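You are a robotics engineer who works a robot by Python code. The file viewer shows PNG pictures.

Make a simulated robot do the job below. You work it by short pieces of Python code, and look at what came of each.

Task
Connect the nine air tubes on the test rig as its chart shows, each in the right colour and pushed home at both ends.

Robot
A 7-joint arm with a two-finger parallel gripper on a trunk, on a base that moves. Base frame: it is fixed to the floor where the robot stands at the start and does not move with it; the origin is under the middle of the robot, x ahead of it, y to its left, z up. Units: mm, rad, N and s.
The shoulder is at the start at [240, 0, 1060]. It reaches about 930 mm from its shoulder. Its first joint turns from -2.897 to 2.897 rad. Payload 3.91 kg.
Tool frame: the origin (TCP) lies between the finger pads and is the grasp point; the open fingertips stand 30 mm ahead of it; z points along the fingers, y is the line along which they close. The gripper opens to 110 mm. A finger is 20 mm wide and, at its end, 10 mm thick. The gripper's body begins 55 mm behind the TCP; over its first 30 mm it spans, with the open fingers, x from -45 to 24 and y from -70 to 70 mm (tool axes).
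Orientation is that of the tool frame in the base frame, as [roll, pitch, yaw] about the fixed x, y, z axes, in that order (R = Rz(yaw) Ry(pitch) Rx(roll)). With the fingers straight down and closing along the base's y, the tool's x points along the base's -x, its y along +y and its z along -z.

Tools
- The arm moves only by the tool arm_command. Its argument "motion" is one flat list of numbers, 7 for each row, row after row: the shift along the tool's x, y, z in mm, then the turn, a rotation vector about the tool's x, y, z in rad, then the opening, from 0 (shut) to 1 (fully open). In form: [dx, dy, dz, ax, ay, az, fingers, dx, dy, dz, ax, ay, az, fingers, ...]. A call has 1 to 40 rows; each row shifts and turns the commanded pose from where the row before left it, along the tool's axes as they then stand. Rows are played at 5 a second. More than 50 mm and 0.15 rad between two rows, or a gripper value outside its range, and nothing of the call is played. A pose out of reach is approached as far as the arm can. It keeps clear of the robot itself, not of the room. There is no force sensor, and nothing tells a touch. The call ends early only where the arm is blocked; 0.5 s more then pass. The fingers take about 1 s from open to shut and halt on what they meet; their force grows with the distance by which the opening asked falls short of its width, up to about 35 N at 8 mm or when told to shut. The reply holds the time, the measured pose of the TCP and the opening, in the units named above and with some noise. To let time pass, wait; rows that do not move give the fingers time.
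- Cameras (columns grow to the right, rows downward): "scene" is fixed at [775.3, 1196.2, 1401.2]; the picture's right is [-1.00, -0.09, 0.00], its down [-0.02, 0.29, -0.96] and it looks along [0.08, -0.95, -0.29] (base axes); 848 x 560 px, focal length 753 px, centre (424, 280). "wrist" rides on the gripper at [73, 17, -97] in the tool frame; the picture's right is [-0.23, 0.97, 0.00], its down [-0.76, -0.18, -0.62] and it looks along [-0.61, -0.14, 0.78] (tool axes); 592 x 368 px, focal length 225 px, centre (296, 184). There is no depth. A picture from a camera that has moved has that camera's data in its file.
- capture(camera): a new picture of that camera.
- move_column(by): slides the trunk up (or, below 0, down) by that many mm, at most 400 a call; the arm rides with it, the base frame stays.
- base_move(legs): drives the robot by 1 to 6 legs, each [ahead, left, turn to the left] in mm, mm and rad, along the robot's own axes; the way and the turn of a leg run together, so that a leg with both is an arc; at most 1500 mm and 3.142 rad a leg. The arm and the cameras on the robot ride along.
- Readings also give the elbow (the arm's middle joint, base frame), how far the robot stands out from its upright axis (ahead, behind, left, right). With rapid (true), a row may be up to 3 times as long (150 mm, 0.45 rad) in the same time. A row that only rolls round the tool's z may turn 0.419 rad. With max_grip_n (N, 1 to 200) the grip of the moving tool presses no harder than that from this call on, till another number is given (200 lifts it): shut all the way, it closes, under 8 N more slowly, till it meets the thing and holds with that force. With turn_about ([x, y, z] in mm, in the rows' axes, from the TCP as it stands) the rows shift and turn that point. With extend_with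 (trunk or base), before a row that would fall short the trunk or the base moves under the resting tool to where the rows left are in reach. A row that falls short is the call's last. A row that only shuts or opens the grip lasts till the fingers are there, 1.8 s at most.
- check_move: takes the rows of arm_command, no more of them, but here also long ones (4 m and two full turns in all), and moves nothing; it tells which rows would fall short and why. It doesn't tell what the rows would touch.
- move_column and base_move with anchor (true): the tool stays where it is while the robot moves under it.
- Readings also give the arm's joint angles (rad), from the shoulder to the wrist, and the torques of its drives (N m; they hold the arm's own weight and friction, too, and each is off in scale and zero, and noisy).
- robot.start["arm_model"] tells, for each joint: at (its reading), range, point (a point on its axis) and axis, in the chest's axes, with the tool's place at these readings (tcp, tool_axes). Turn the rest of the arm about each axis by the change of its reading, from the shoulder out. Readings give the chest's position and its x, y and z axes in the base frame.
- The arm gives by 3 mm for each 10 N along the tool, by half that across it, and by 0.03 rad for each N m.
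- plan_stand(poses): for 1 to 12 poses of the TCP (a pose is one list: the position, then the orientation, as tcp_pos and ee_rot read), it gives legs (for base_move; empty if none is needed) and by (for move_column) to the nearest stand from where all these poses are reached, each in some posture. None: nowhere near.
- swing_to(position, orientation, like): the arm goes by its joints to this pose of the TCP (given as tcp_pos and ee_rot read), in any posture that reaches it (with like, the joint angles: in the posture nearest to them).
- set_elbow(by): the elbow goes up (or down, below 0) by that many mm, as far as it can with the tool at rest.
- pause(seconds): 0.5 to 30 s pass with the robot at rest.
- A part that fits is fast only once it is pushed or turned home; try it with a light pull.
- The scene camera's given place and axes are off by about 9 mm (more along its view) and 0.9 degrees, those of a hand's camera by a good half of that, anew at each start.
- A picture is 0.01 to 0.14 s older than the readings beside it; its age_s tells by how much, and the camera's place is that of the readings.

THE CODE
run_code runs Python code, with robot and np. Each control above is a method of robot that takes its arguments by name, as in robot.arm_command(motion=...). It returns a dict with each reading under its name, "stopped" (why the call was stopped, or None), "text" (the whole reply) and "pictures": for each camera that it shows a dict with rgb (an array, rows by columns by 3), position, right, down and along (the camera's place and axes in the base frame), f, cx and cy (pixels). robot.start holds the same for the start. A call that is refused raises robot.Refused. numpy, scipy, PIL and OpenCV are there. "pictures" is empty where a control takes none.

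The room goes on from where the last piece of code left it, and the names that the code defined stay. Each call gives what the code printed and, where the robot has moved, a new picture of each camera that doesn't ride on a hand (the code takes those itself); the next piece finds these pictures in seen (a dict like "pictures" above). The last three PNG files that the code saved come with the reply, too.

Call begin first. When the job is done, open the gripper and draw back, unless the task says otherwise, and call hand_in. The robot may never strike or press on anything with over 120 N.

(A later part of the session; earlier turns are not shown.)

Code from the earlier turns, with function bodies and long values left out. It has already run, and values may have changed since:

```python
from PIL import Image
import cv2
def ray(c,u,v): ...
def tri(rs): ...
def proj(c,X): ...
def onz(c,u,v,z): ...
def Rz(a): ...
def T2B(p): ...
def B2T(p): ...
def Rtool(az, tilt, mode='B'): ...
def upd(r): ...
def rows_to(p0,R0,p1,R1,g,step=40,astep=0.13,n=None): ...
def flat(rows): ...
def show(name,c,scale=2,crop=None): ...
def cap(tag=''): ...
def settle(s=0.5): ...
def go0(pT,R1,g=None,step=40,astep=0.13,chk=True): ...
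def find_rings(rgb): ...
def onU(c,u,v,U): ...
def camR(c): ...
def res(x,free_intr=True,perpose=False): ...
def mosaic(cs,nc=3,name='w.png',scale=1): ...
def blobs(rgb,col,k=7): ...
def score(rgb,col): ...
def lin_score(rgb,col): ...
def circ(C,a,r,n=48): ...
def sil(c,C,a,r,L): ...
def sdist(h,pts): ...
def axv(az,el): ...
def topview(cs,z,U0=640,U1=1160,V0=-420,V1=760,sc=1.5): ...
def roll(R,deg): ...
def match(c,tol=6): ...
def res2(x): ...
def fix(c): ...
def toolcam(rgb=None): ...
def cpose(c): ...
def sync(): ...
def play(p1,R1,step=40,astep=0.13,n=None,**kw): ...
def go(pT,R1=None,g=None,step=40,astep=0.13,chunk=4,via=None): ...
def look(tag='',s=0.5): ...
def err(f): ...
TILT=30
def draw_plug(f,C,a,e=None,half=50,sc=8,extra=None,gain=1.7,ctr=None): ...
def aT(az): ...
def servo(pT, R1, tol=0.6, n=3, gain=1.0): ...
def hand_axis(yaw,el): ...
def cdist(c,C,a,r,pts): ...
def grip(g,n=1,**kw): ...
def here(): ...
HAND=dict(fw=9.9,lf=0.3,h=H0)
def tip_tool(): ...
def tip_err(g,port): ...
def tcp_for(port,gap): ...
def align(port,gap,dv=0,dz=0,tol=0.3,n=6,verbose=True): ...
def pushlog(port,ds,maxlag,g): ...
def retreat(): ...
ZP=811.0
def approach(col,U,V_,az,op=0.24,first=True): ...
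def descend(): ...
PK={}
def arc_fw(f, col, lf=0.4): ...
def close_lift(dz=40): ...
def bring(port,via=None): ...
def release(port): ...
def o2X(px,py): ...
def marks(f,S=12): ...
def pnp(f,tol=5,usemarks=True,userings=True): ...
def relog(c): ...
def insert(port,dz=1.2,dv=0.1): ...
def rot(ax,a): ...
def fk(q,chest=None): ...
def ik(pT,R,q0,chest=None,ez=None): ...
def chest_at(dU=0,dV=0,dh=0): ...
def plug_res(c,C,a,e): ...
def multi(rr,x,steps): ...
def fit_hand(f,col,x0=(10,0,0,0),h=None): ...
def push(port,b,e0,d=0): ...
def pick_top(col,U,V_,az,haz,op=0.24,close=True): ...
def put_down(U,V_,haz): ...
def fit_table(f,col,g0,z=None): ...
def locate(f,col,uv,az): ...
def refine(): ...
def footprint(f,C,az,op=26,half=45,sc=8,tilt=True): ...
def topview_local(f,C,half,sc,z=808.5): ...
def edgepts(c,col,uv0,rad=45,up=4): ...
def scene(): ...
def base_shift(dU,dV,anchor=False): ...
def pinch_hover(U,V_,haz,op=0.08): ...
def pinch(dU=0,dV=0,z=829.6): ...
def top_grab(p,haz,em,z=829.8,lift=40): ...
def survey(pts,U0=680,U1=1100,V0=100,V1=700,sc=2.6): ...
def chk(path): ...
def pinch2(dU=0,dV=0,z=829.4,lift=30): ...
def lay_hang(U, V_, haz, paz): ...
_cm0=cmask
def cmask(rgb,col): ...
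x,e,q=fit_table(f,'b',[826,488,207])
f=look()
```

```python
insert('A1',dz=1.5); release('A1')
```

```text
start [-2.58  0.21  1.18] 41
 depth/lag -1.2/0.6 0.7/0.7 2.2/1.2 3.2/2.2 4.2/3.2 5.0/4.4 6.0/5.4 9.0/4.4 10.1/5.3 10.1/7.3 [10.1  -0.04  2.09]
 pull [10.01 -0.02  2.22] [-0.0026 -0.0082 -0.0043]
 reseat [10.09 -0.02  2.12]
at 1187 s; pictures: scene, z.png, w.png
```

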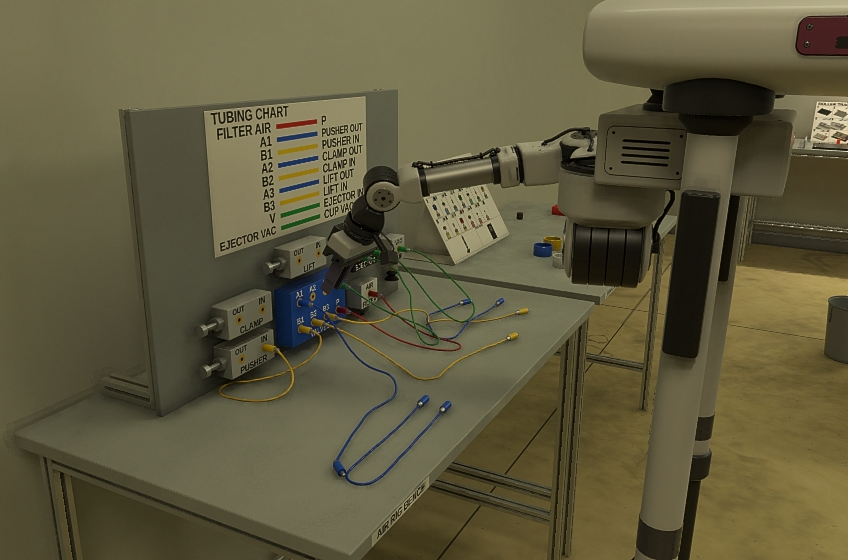

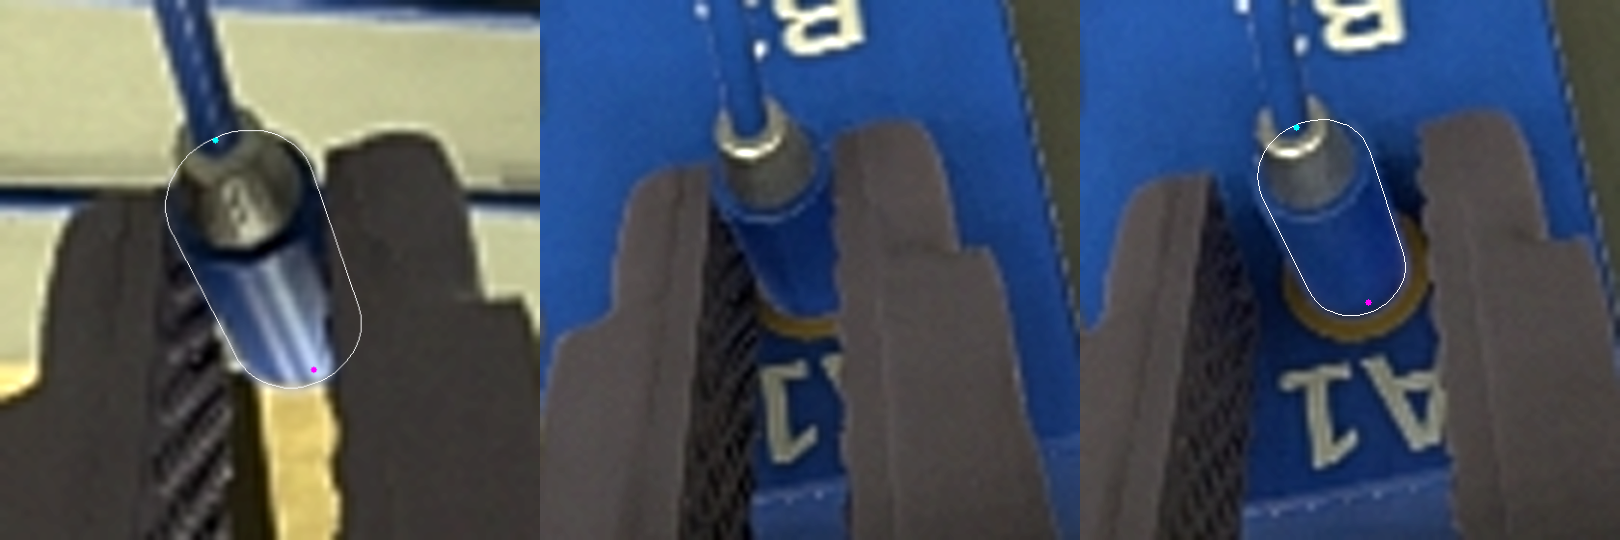

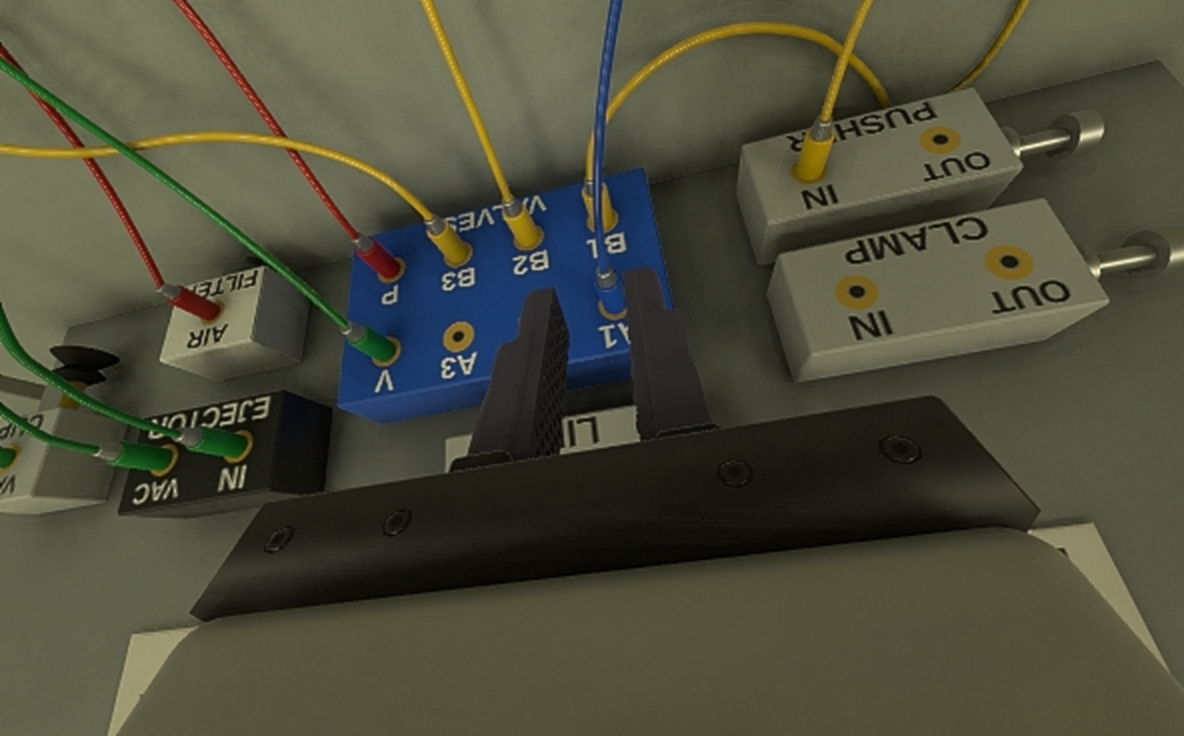

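```python
go([930,350,1000],Rtool(0,10),g=0.24)
fs=survey([[880,380,990],[830,540,980]],U0=700,U1=1000,V0=220,V1=660,sc=3)
```

```text
at 1193 s; pictures: scene, top.png
```

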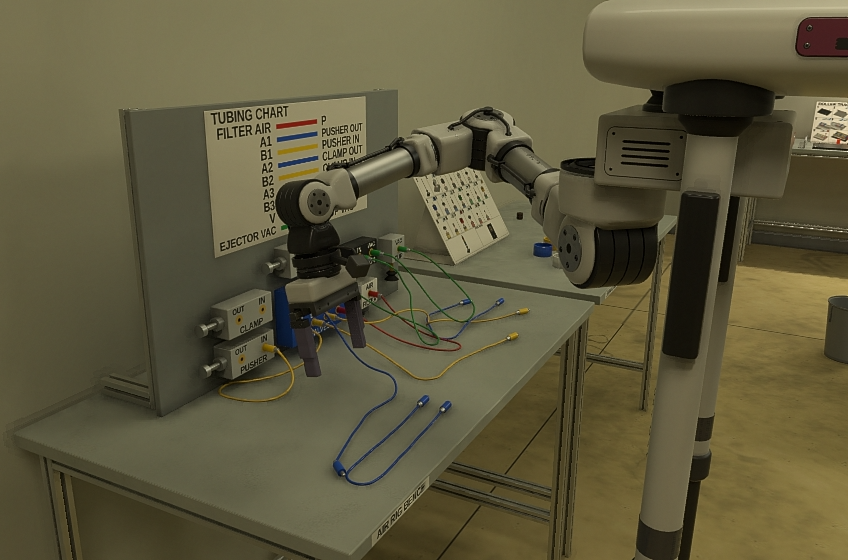

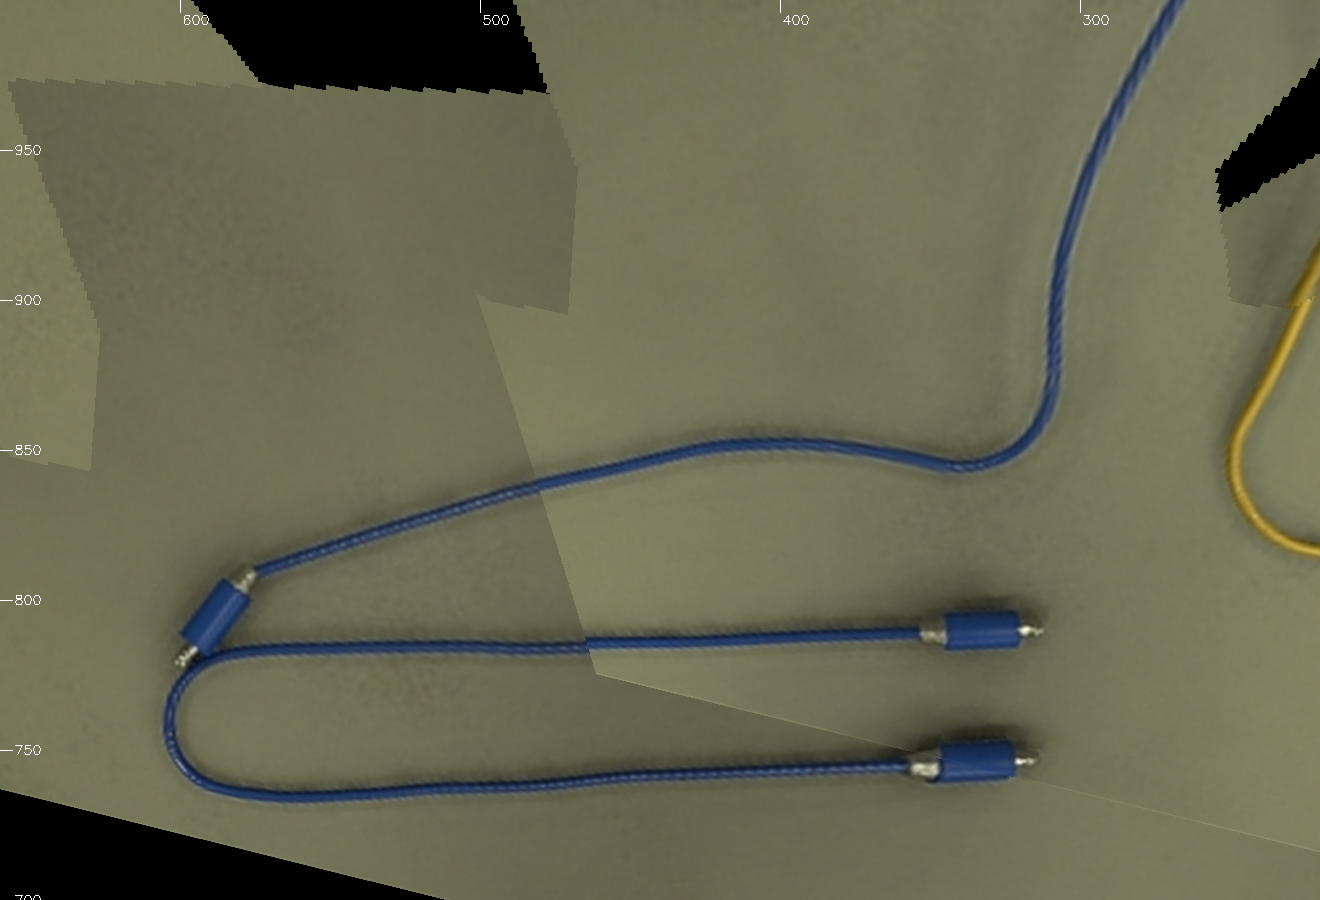

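```python
go([825,545,920],Rtool(-40,0),g=0.1)
f=pinch_hover(820,545,-70,op=0.1)
```

```text
[0.728, 1.761, -1.972, 2.225, 1.48, -1.141, 2.712] [788.9, -98.4, 1205.2]
at 1199 s; pictures: scene, z.png
```

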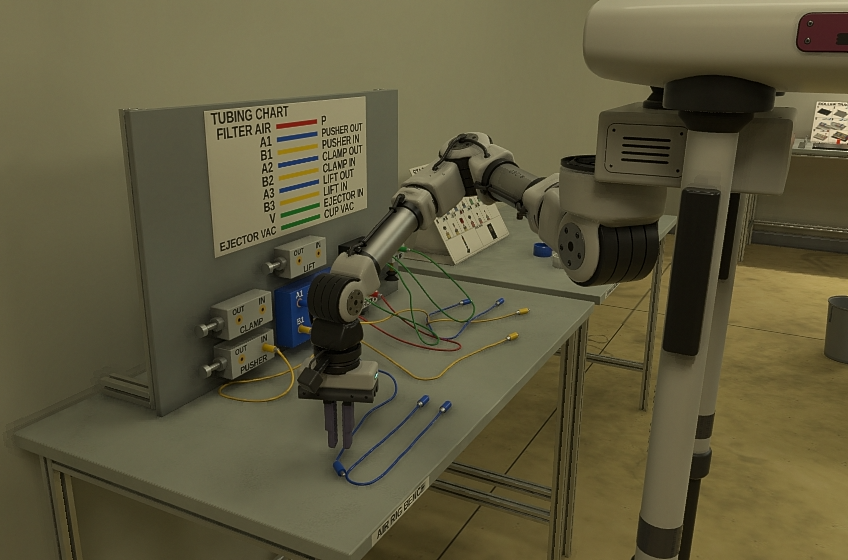

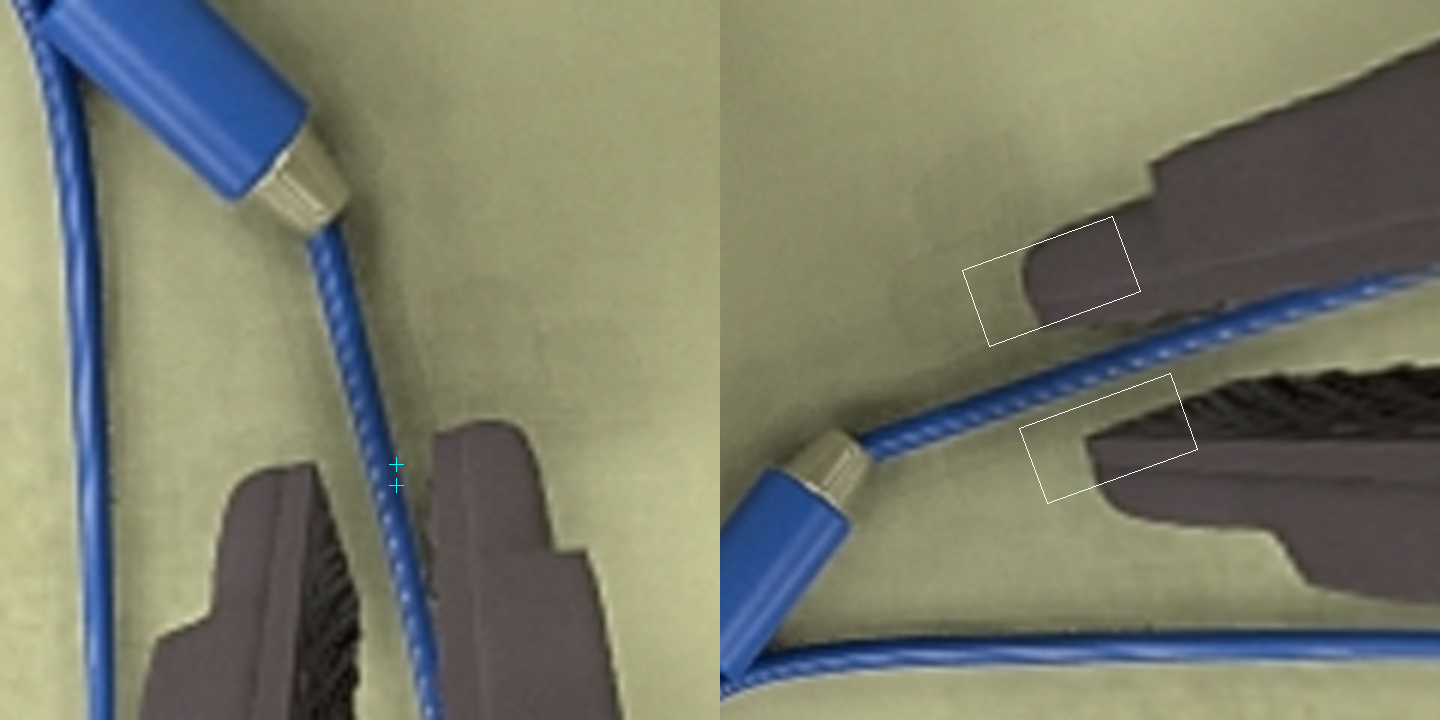

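```python
f=pinch2(-1.6,-0.6,lift=5)
go(np.r_[905,535,here()[2]],Rtool(-74,0),step=12);go(here()-[0,0,3]);settle();grip(0.1,3);go(here()+[0,0,70],step=15)
go([890,570,930],Rtool(0,0),g=0.24);f=look();show('w.png',f)
Image.fromarray(topview_local(f,[870,570],80,5)).save('z.png')
```

```text
pinch 2.6
at 1215 s; pictures: scene, w.png, z.png
```

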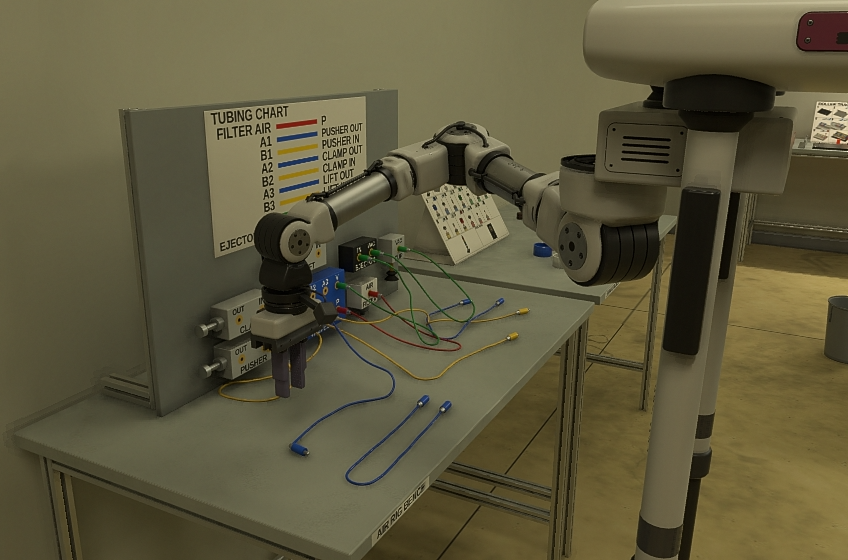

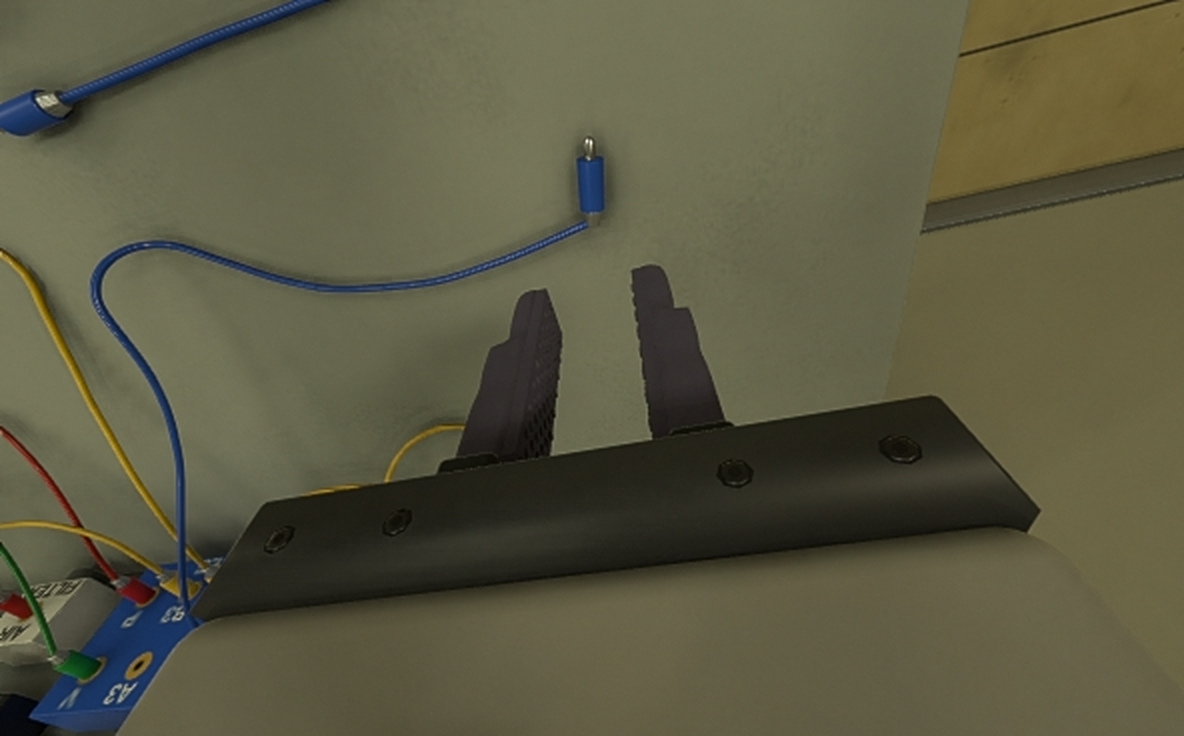

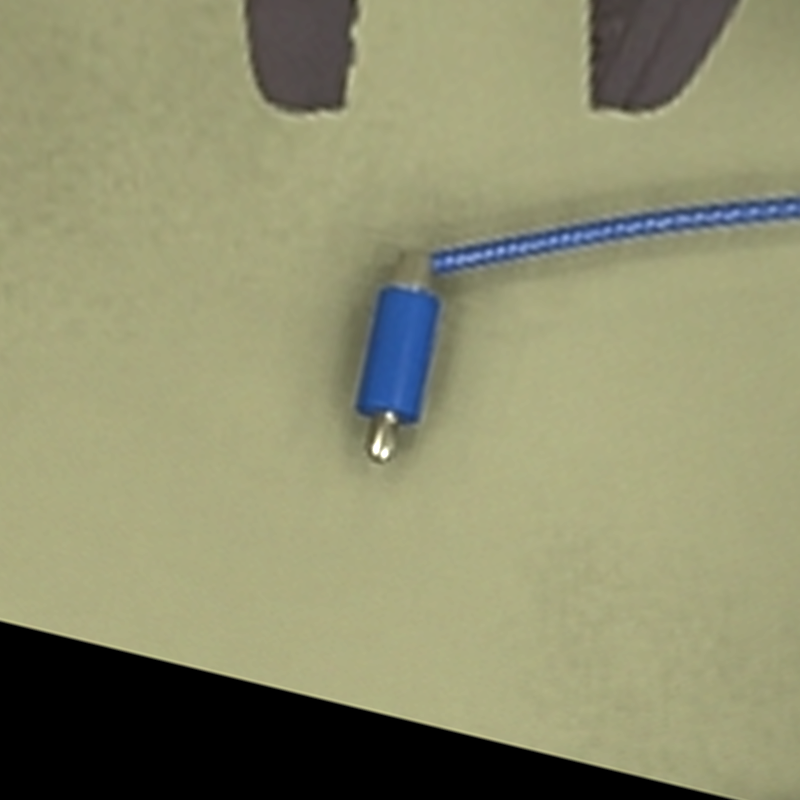

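```python
go([885,568,930],Rtool(90,10));go([888,568,910],Rtool(160,25))
approach('b',879,570,171)
Image.fromarray(footprint(look(),PK['C'],PK['az'])).save('a.png')
```

```text
hover [879.3 571.4 169.2   0. ] 0.79 [0.616, 1.415, -1.689, 1.635, 1.894, -1.66, -1.932] [820.4, -71.8, 1100.7]
 low [879.6 569.9 168.5   0. ] 0.78 [-1.67  0.35 -0.26]
at 1225 s; pictures: scene, z.png, w.png, a.png
```

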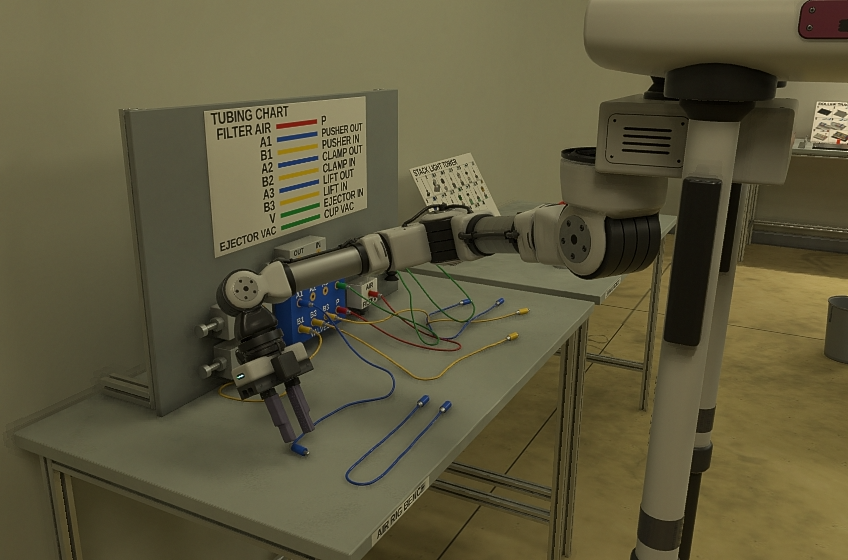

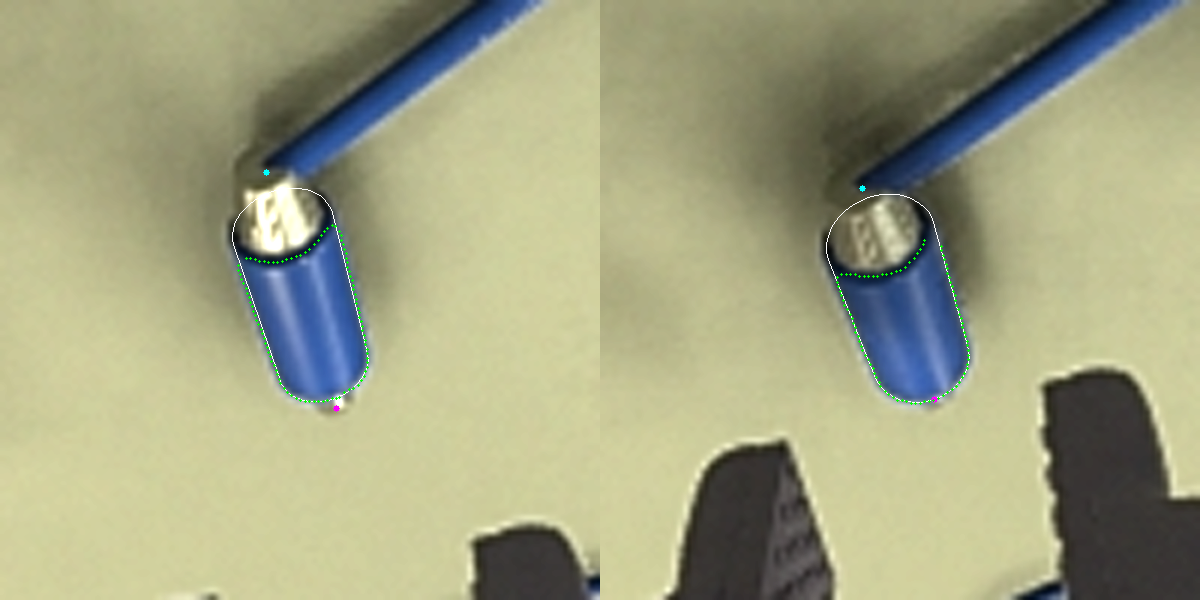

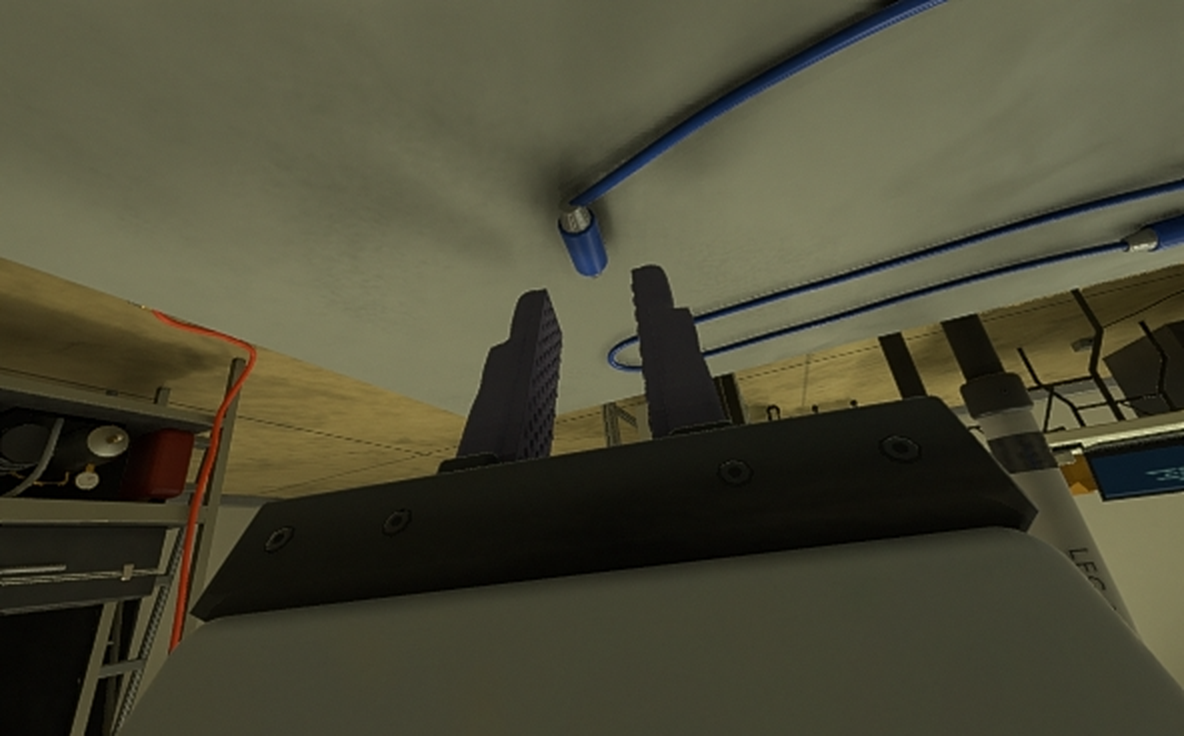

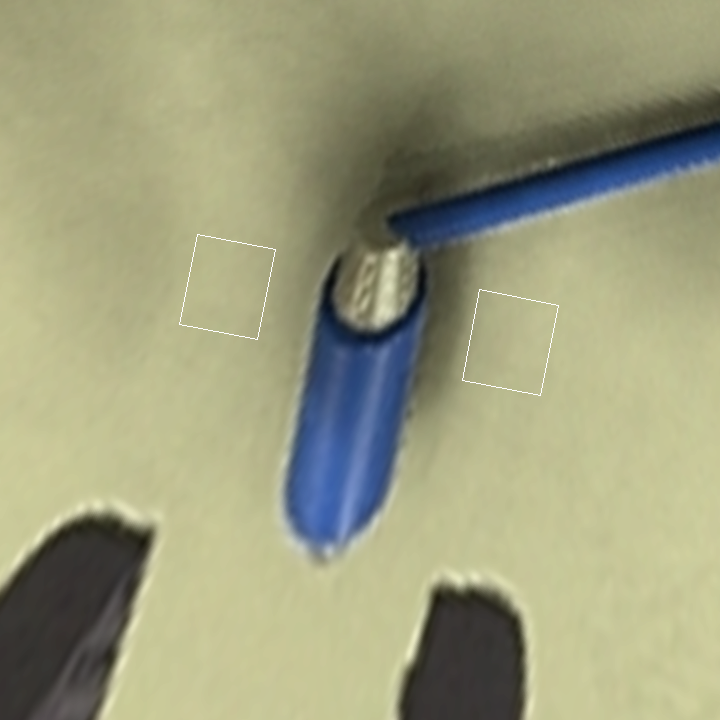

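```python
descend(); refine(); close_lift(60)
go([890,560,920],Rtool(100,TILT),step=22,astep=0.1)
f=look();a=arc_fw(f,'b');print(a,HAND)
go([930,500,920],Rtool(40,TILT),step=22,astep=0.1)
f=look();a2=arc_fw(f,'b');print(a2)
```

```text
near [ 6.87 -0.72 -0.01  0.  ] 0.75 [-1.84 -0.13 -0.56]
 near [7.19 0.83 0.28 0.  ] 0.74 [-1.78 -1.1  -0.93]
 down [7.94 0.75 0.65 0.  ] 0.74 (array([-0.29,  1.49,  1.5 ]), array([-0.0083, -0.0016, -0.0005]))
 arc 7.81 7.72 7.75 opening 11.7
7.4093360730242965 {'fw': np.float64(7.750153779034219), 'lf': 0.15, 'h': -19.6}
7.094308696476755
at 1242 s; pictures: scene, w.png, z.png
```

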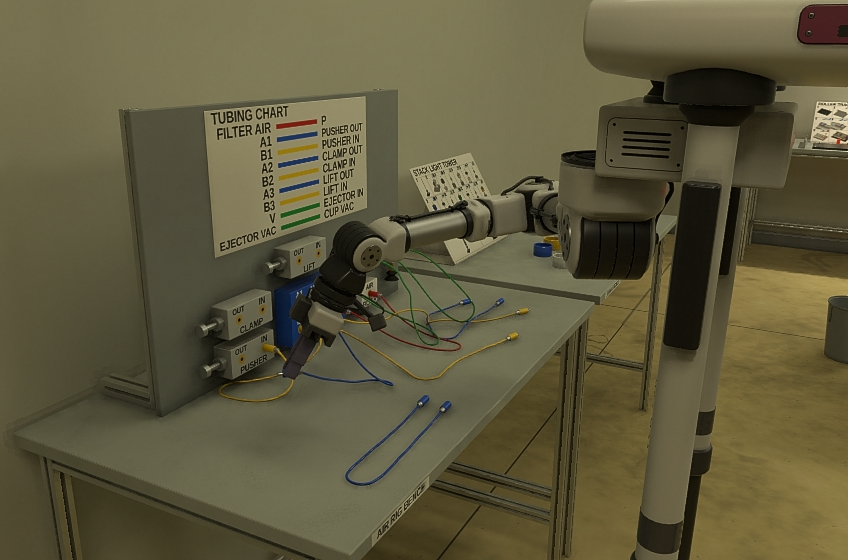

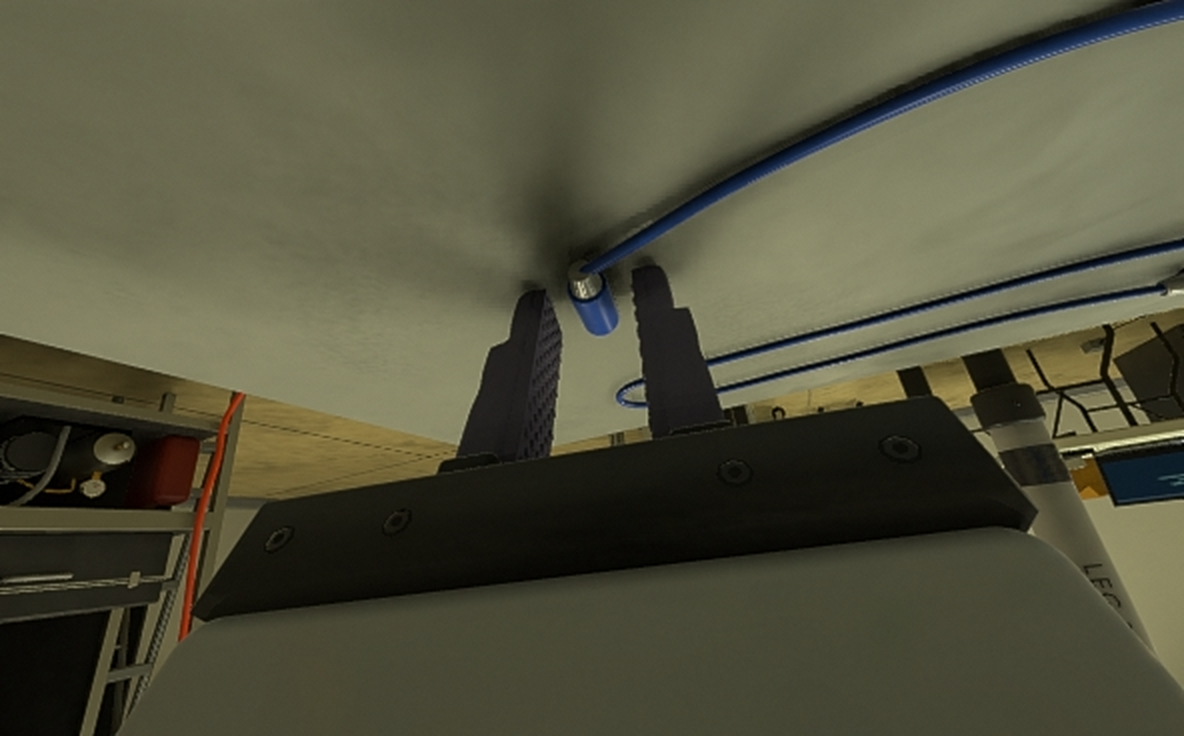

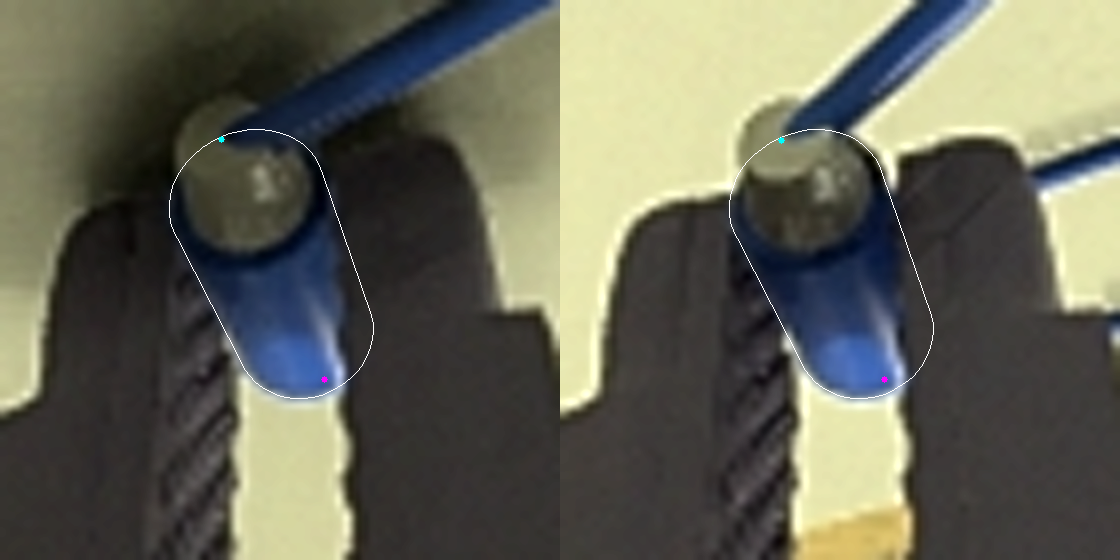

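```python
HAND['fw']=7.5
g=bring('PU_OUT',via=[([980,440,905],0)])
```

```text
bring 15 0.092 ['A3'] [-13.47   0.66   1.55] [720.2, -129.4, 1090.3] [0.949, 1.414, -1.698, 1.824, 0.942, -1.18, 1.016]
at 1247 s; pictures: scene, w.png
```

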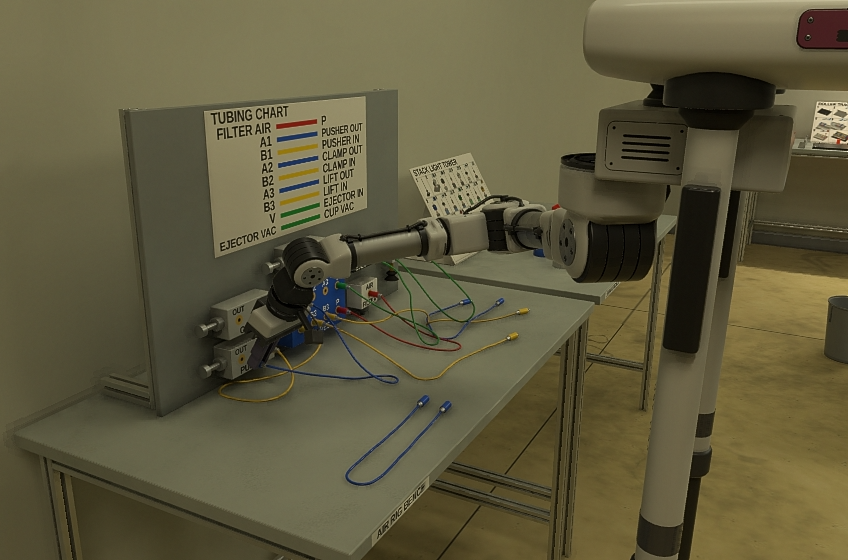

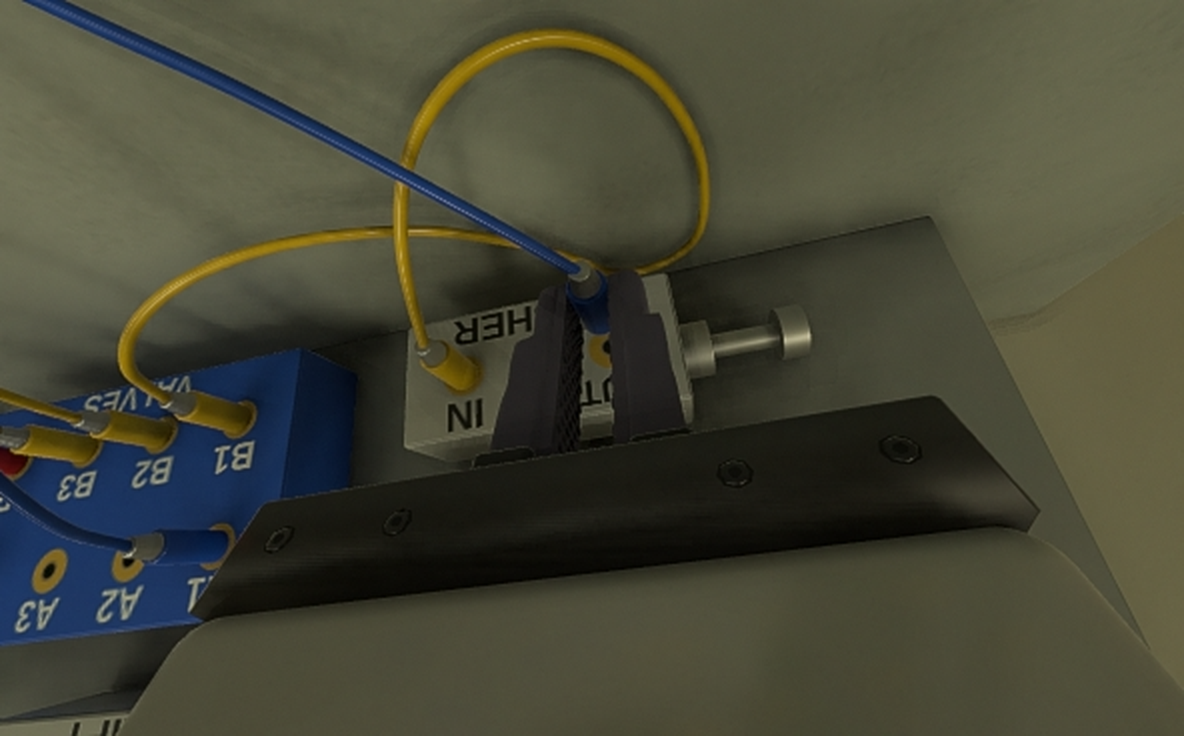

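```python
insert('PU_OUT',dz=1.5); release('PU_OUT')
```

```text
start [-2.6   0.16  1.59] 15
 depth/lag -0.3/-0.3 1.1/0.3 2.3/1.1 3.1/2.3 4.6/2.8 5.1/4.3 6.1/5.3 9.8/3.6 10.0/5.4 10.0/7.4 [9.99 0.11 2.11]
 pull [9.86 0.1  2.23] [-0.0003 -0.0118 -0.0018]
 reseat [10.09  0.1   2.03]
at 1266 s; pictures: scene, z.png, w.png
```

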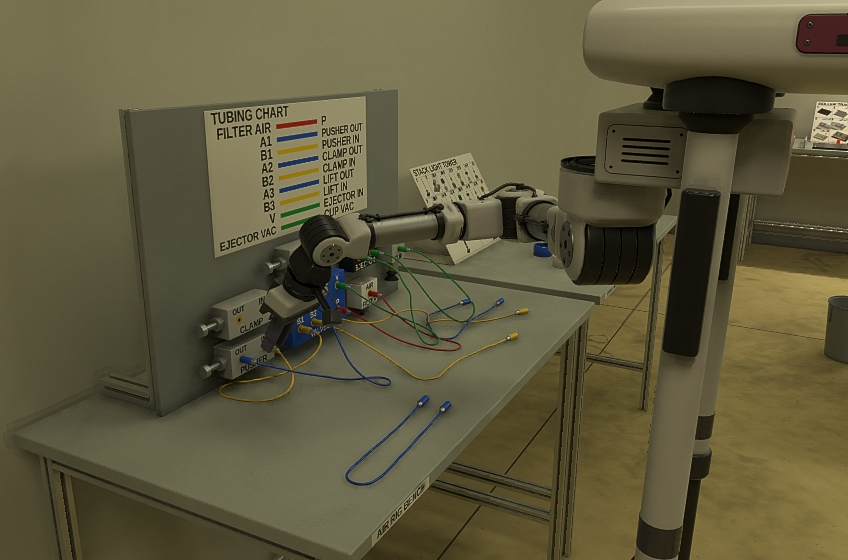

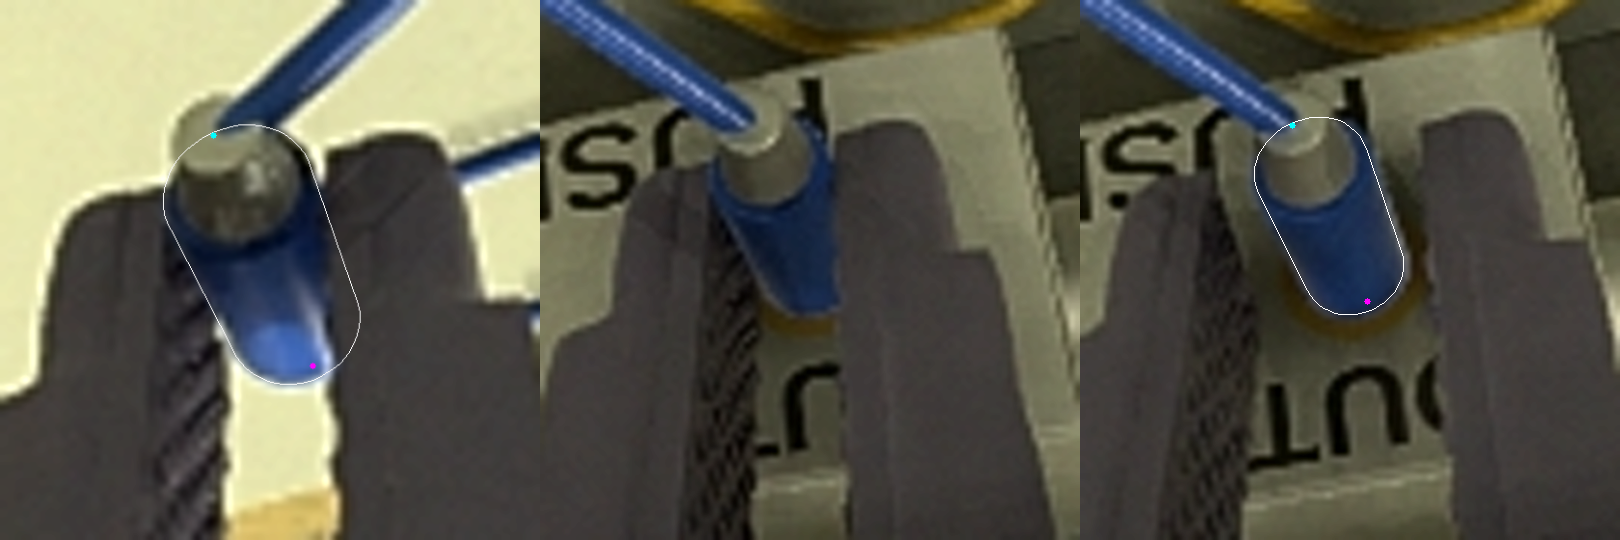

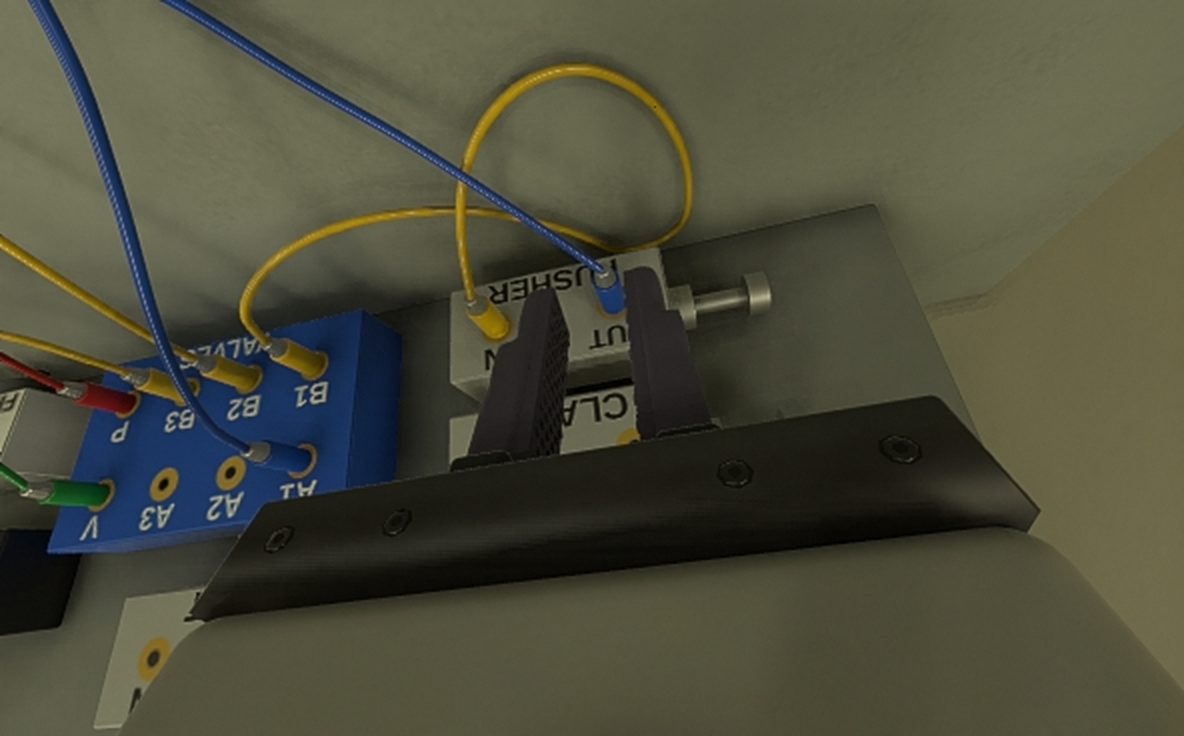

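```python
go([920,420,1020],Rtool(0,10),g=0.24)
base_shift(0,-175)
go([850,60,1010],Rtool(-20,0))
go([790,-10,950],Rtool(-60,10))
print(chk([([770,-15,900],Rtool(-103,TILT)),([768,-20,828],Rtool(-103,TILT))]))
f=look();show('w.png',f)
Image.fromarray(topview_local(f,[780,-20],80,5)).save('z.png')
```

```text
base [228. 252.   0.] -0.386 [ 918.  246. 1020.] [597.7, -302.8, 1178.4] [1.098, 1.62, -1.415, 2.11, 1.534, -1.59, 1.028]
every row is in reach
at 1274 s; pictures: scene, w.png, z.png
```

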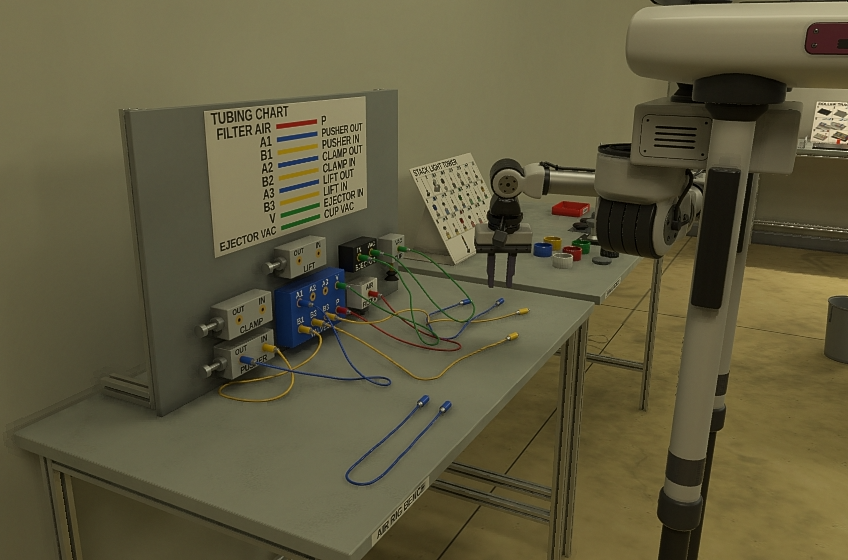

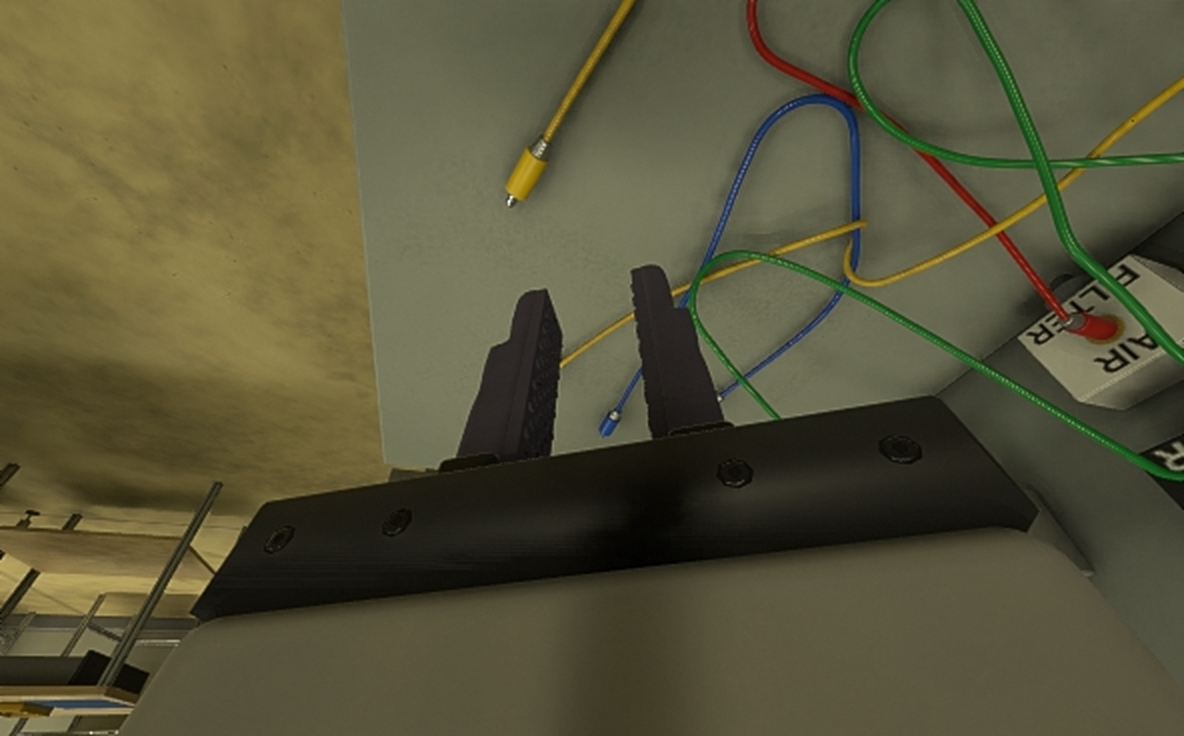

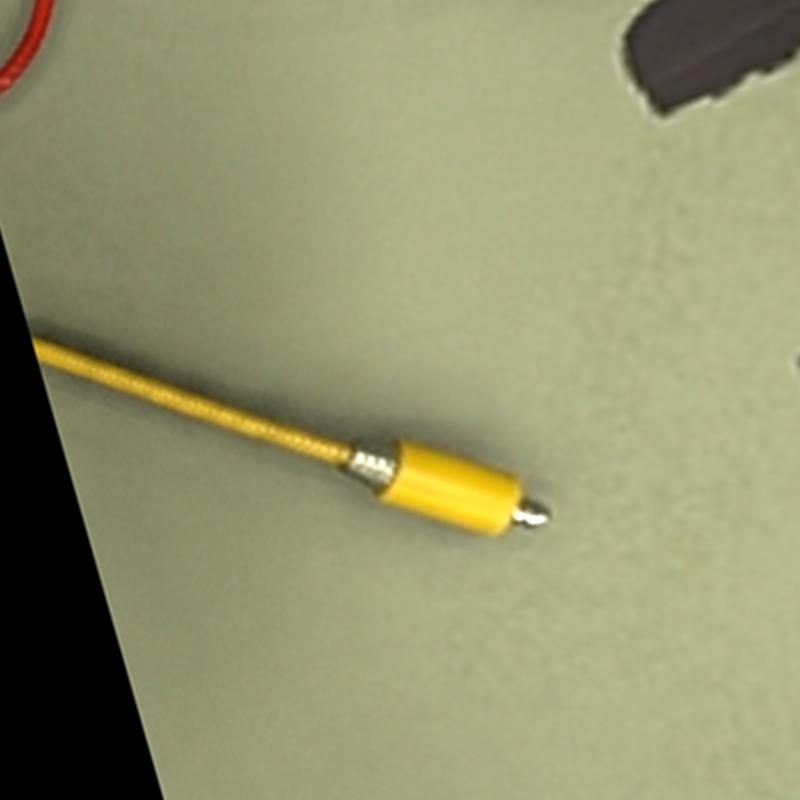

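```python
approach('y',763,-29,-107); descend(); refine()
```

```text
hover [ 764.6  -26.6 -108.2    0. ] 0.76 [1.606, 1.583, -1.866, 2.218, 1.094, -1.758, 2.529] [415.1, -294.4, 1149.4]
 low [ 765.   -26.5 -108.9    0. ] 0.68 [-1.8   0.4   0.46]
 near [ 7.41  0.08 -0.03  0.  ] 0.76 [-0.76 -0.27  0.59]
 down [7.71 0.02 0.61 0.  ] 0.75 (array([-1.72, -0.  ,  2.61]), array([-0.0039, -0.0017, -0.0032]))
at 1281 s; pictures: scene, z.png, w.png
```

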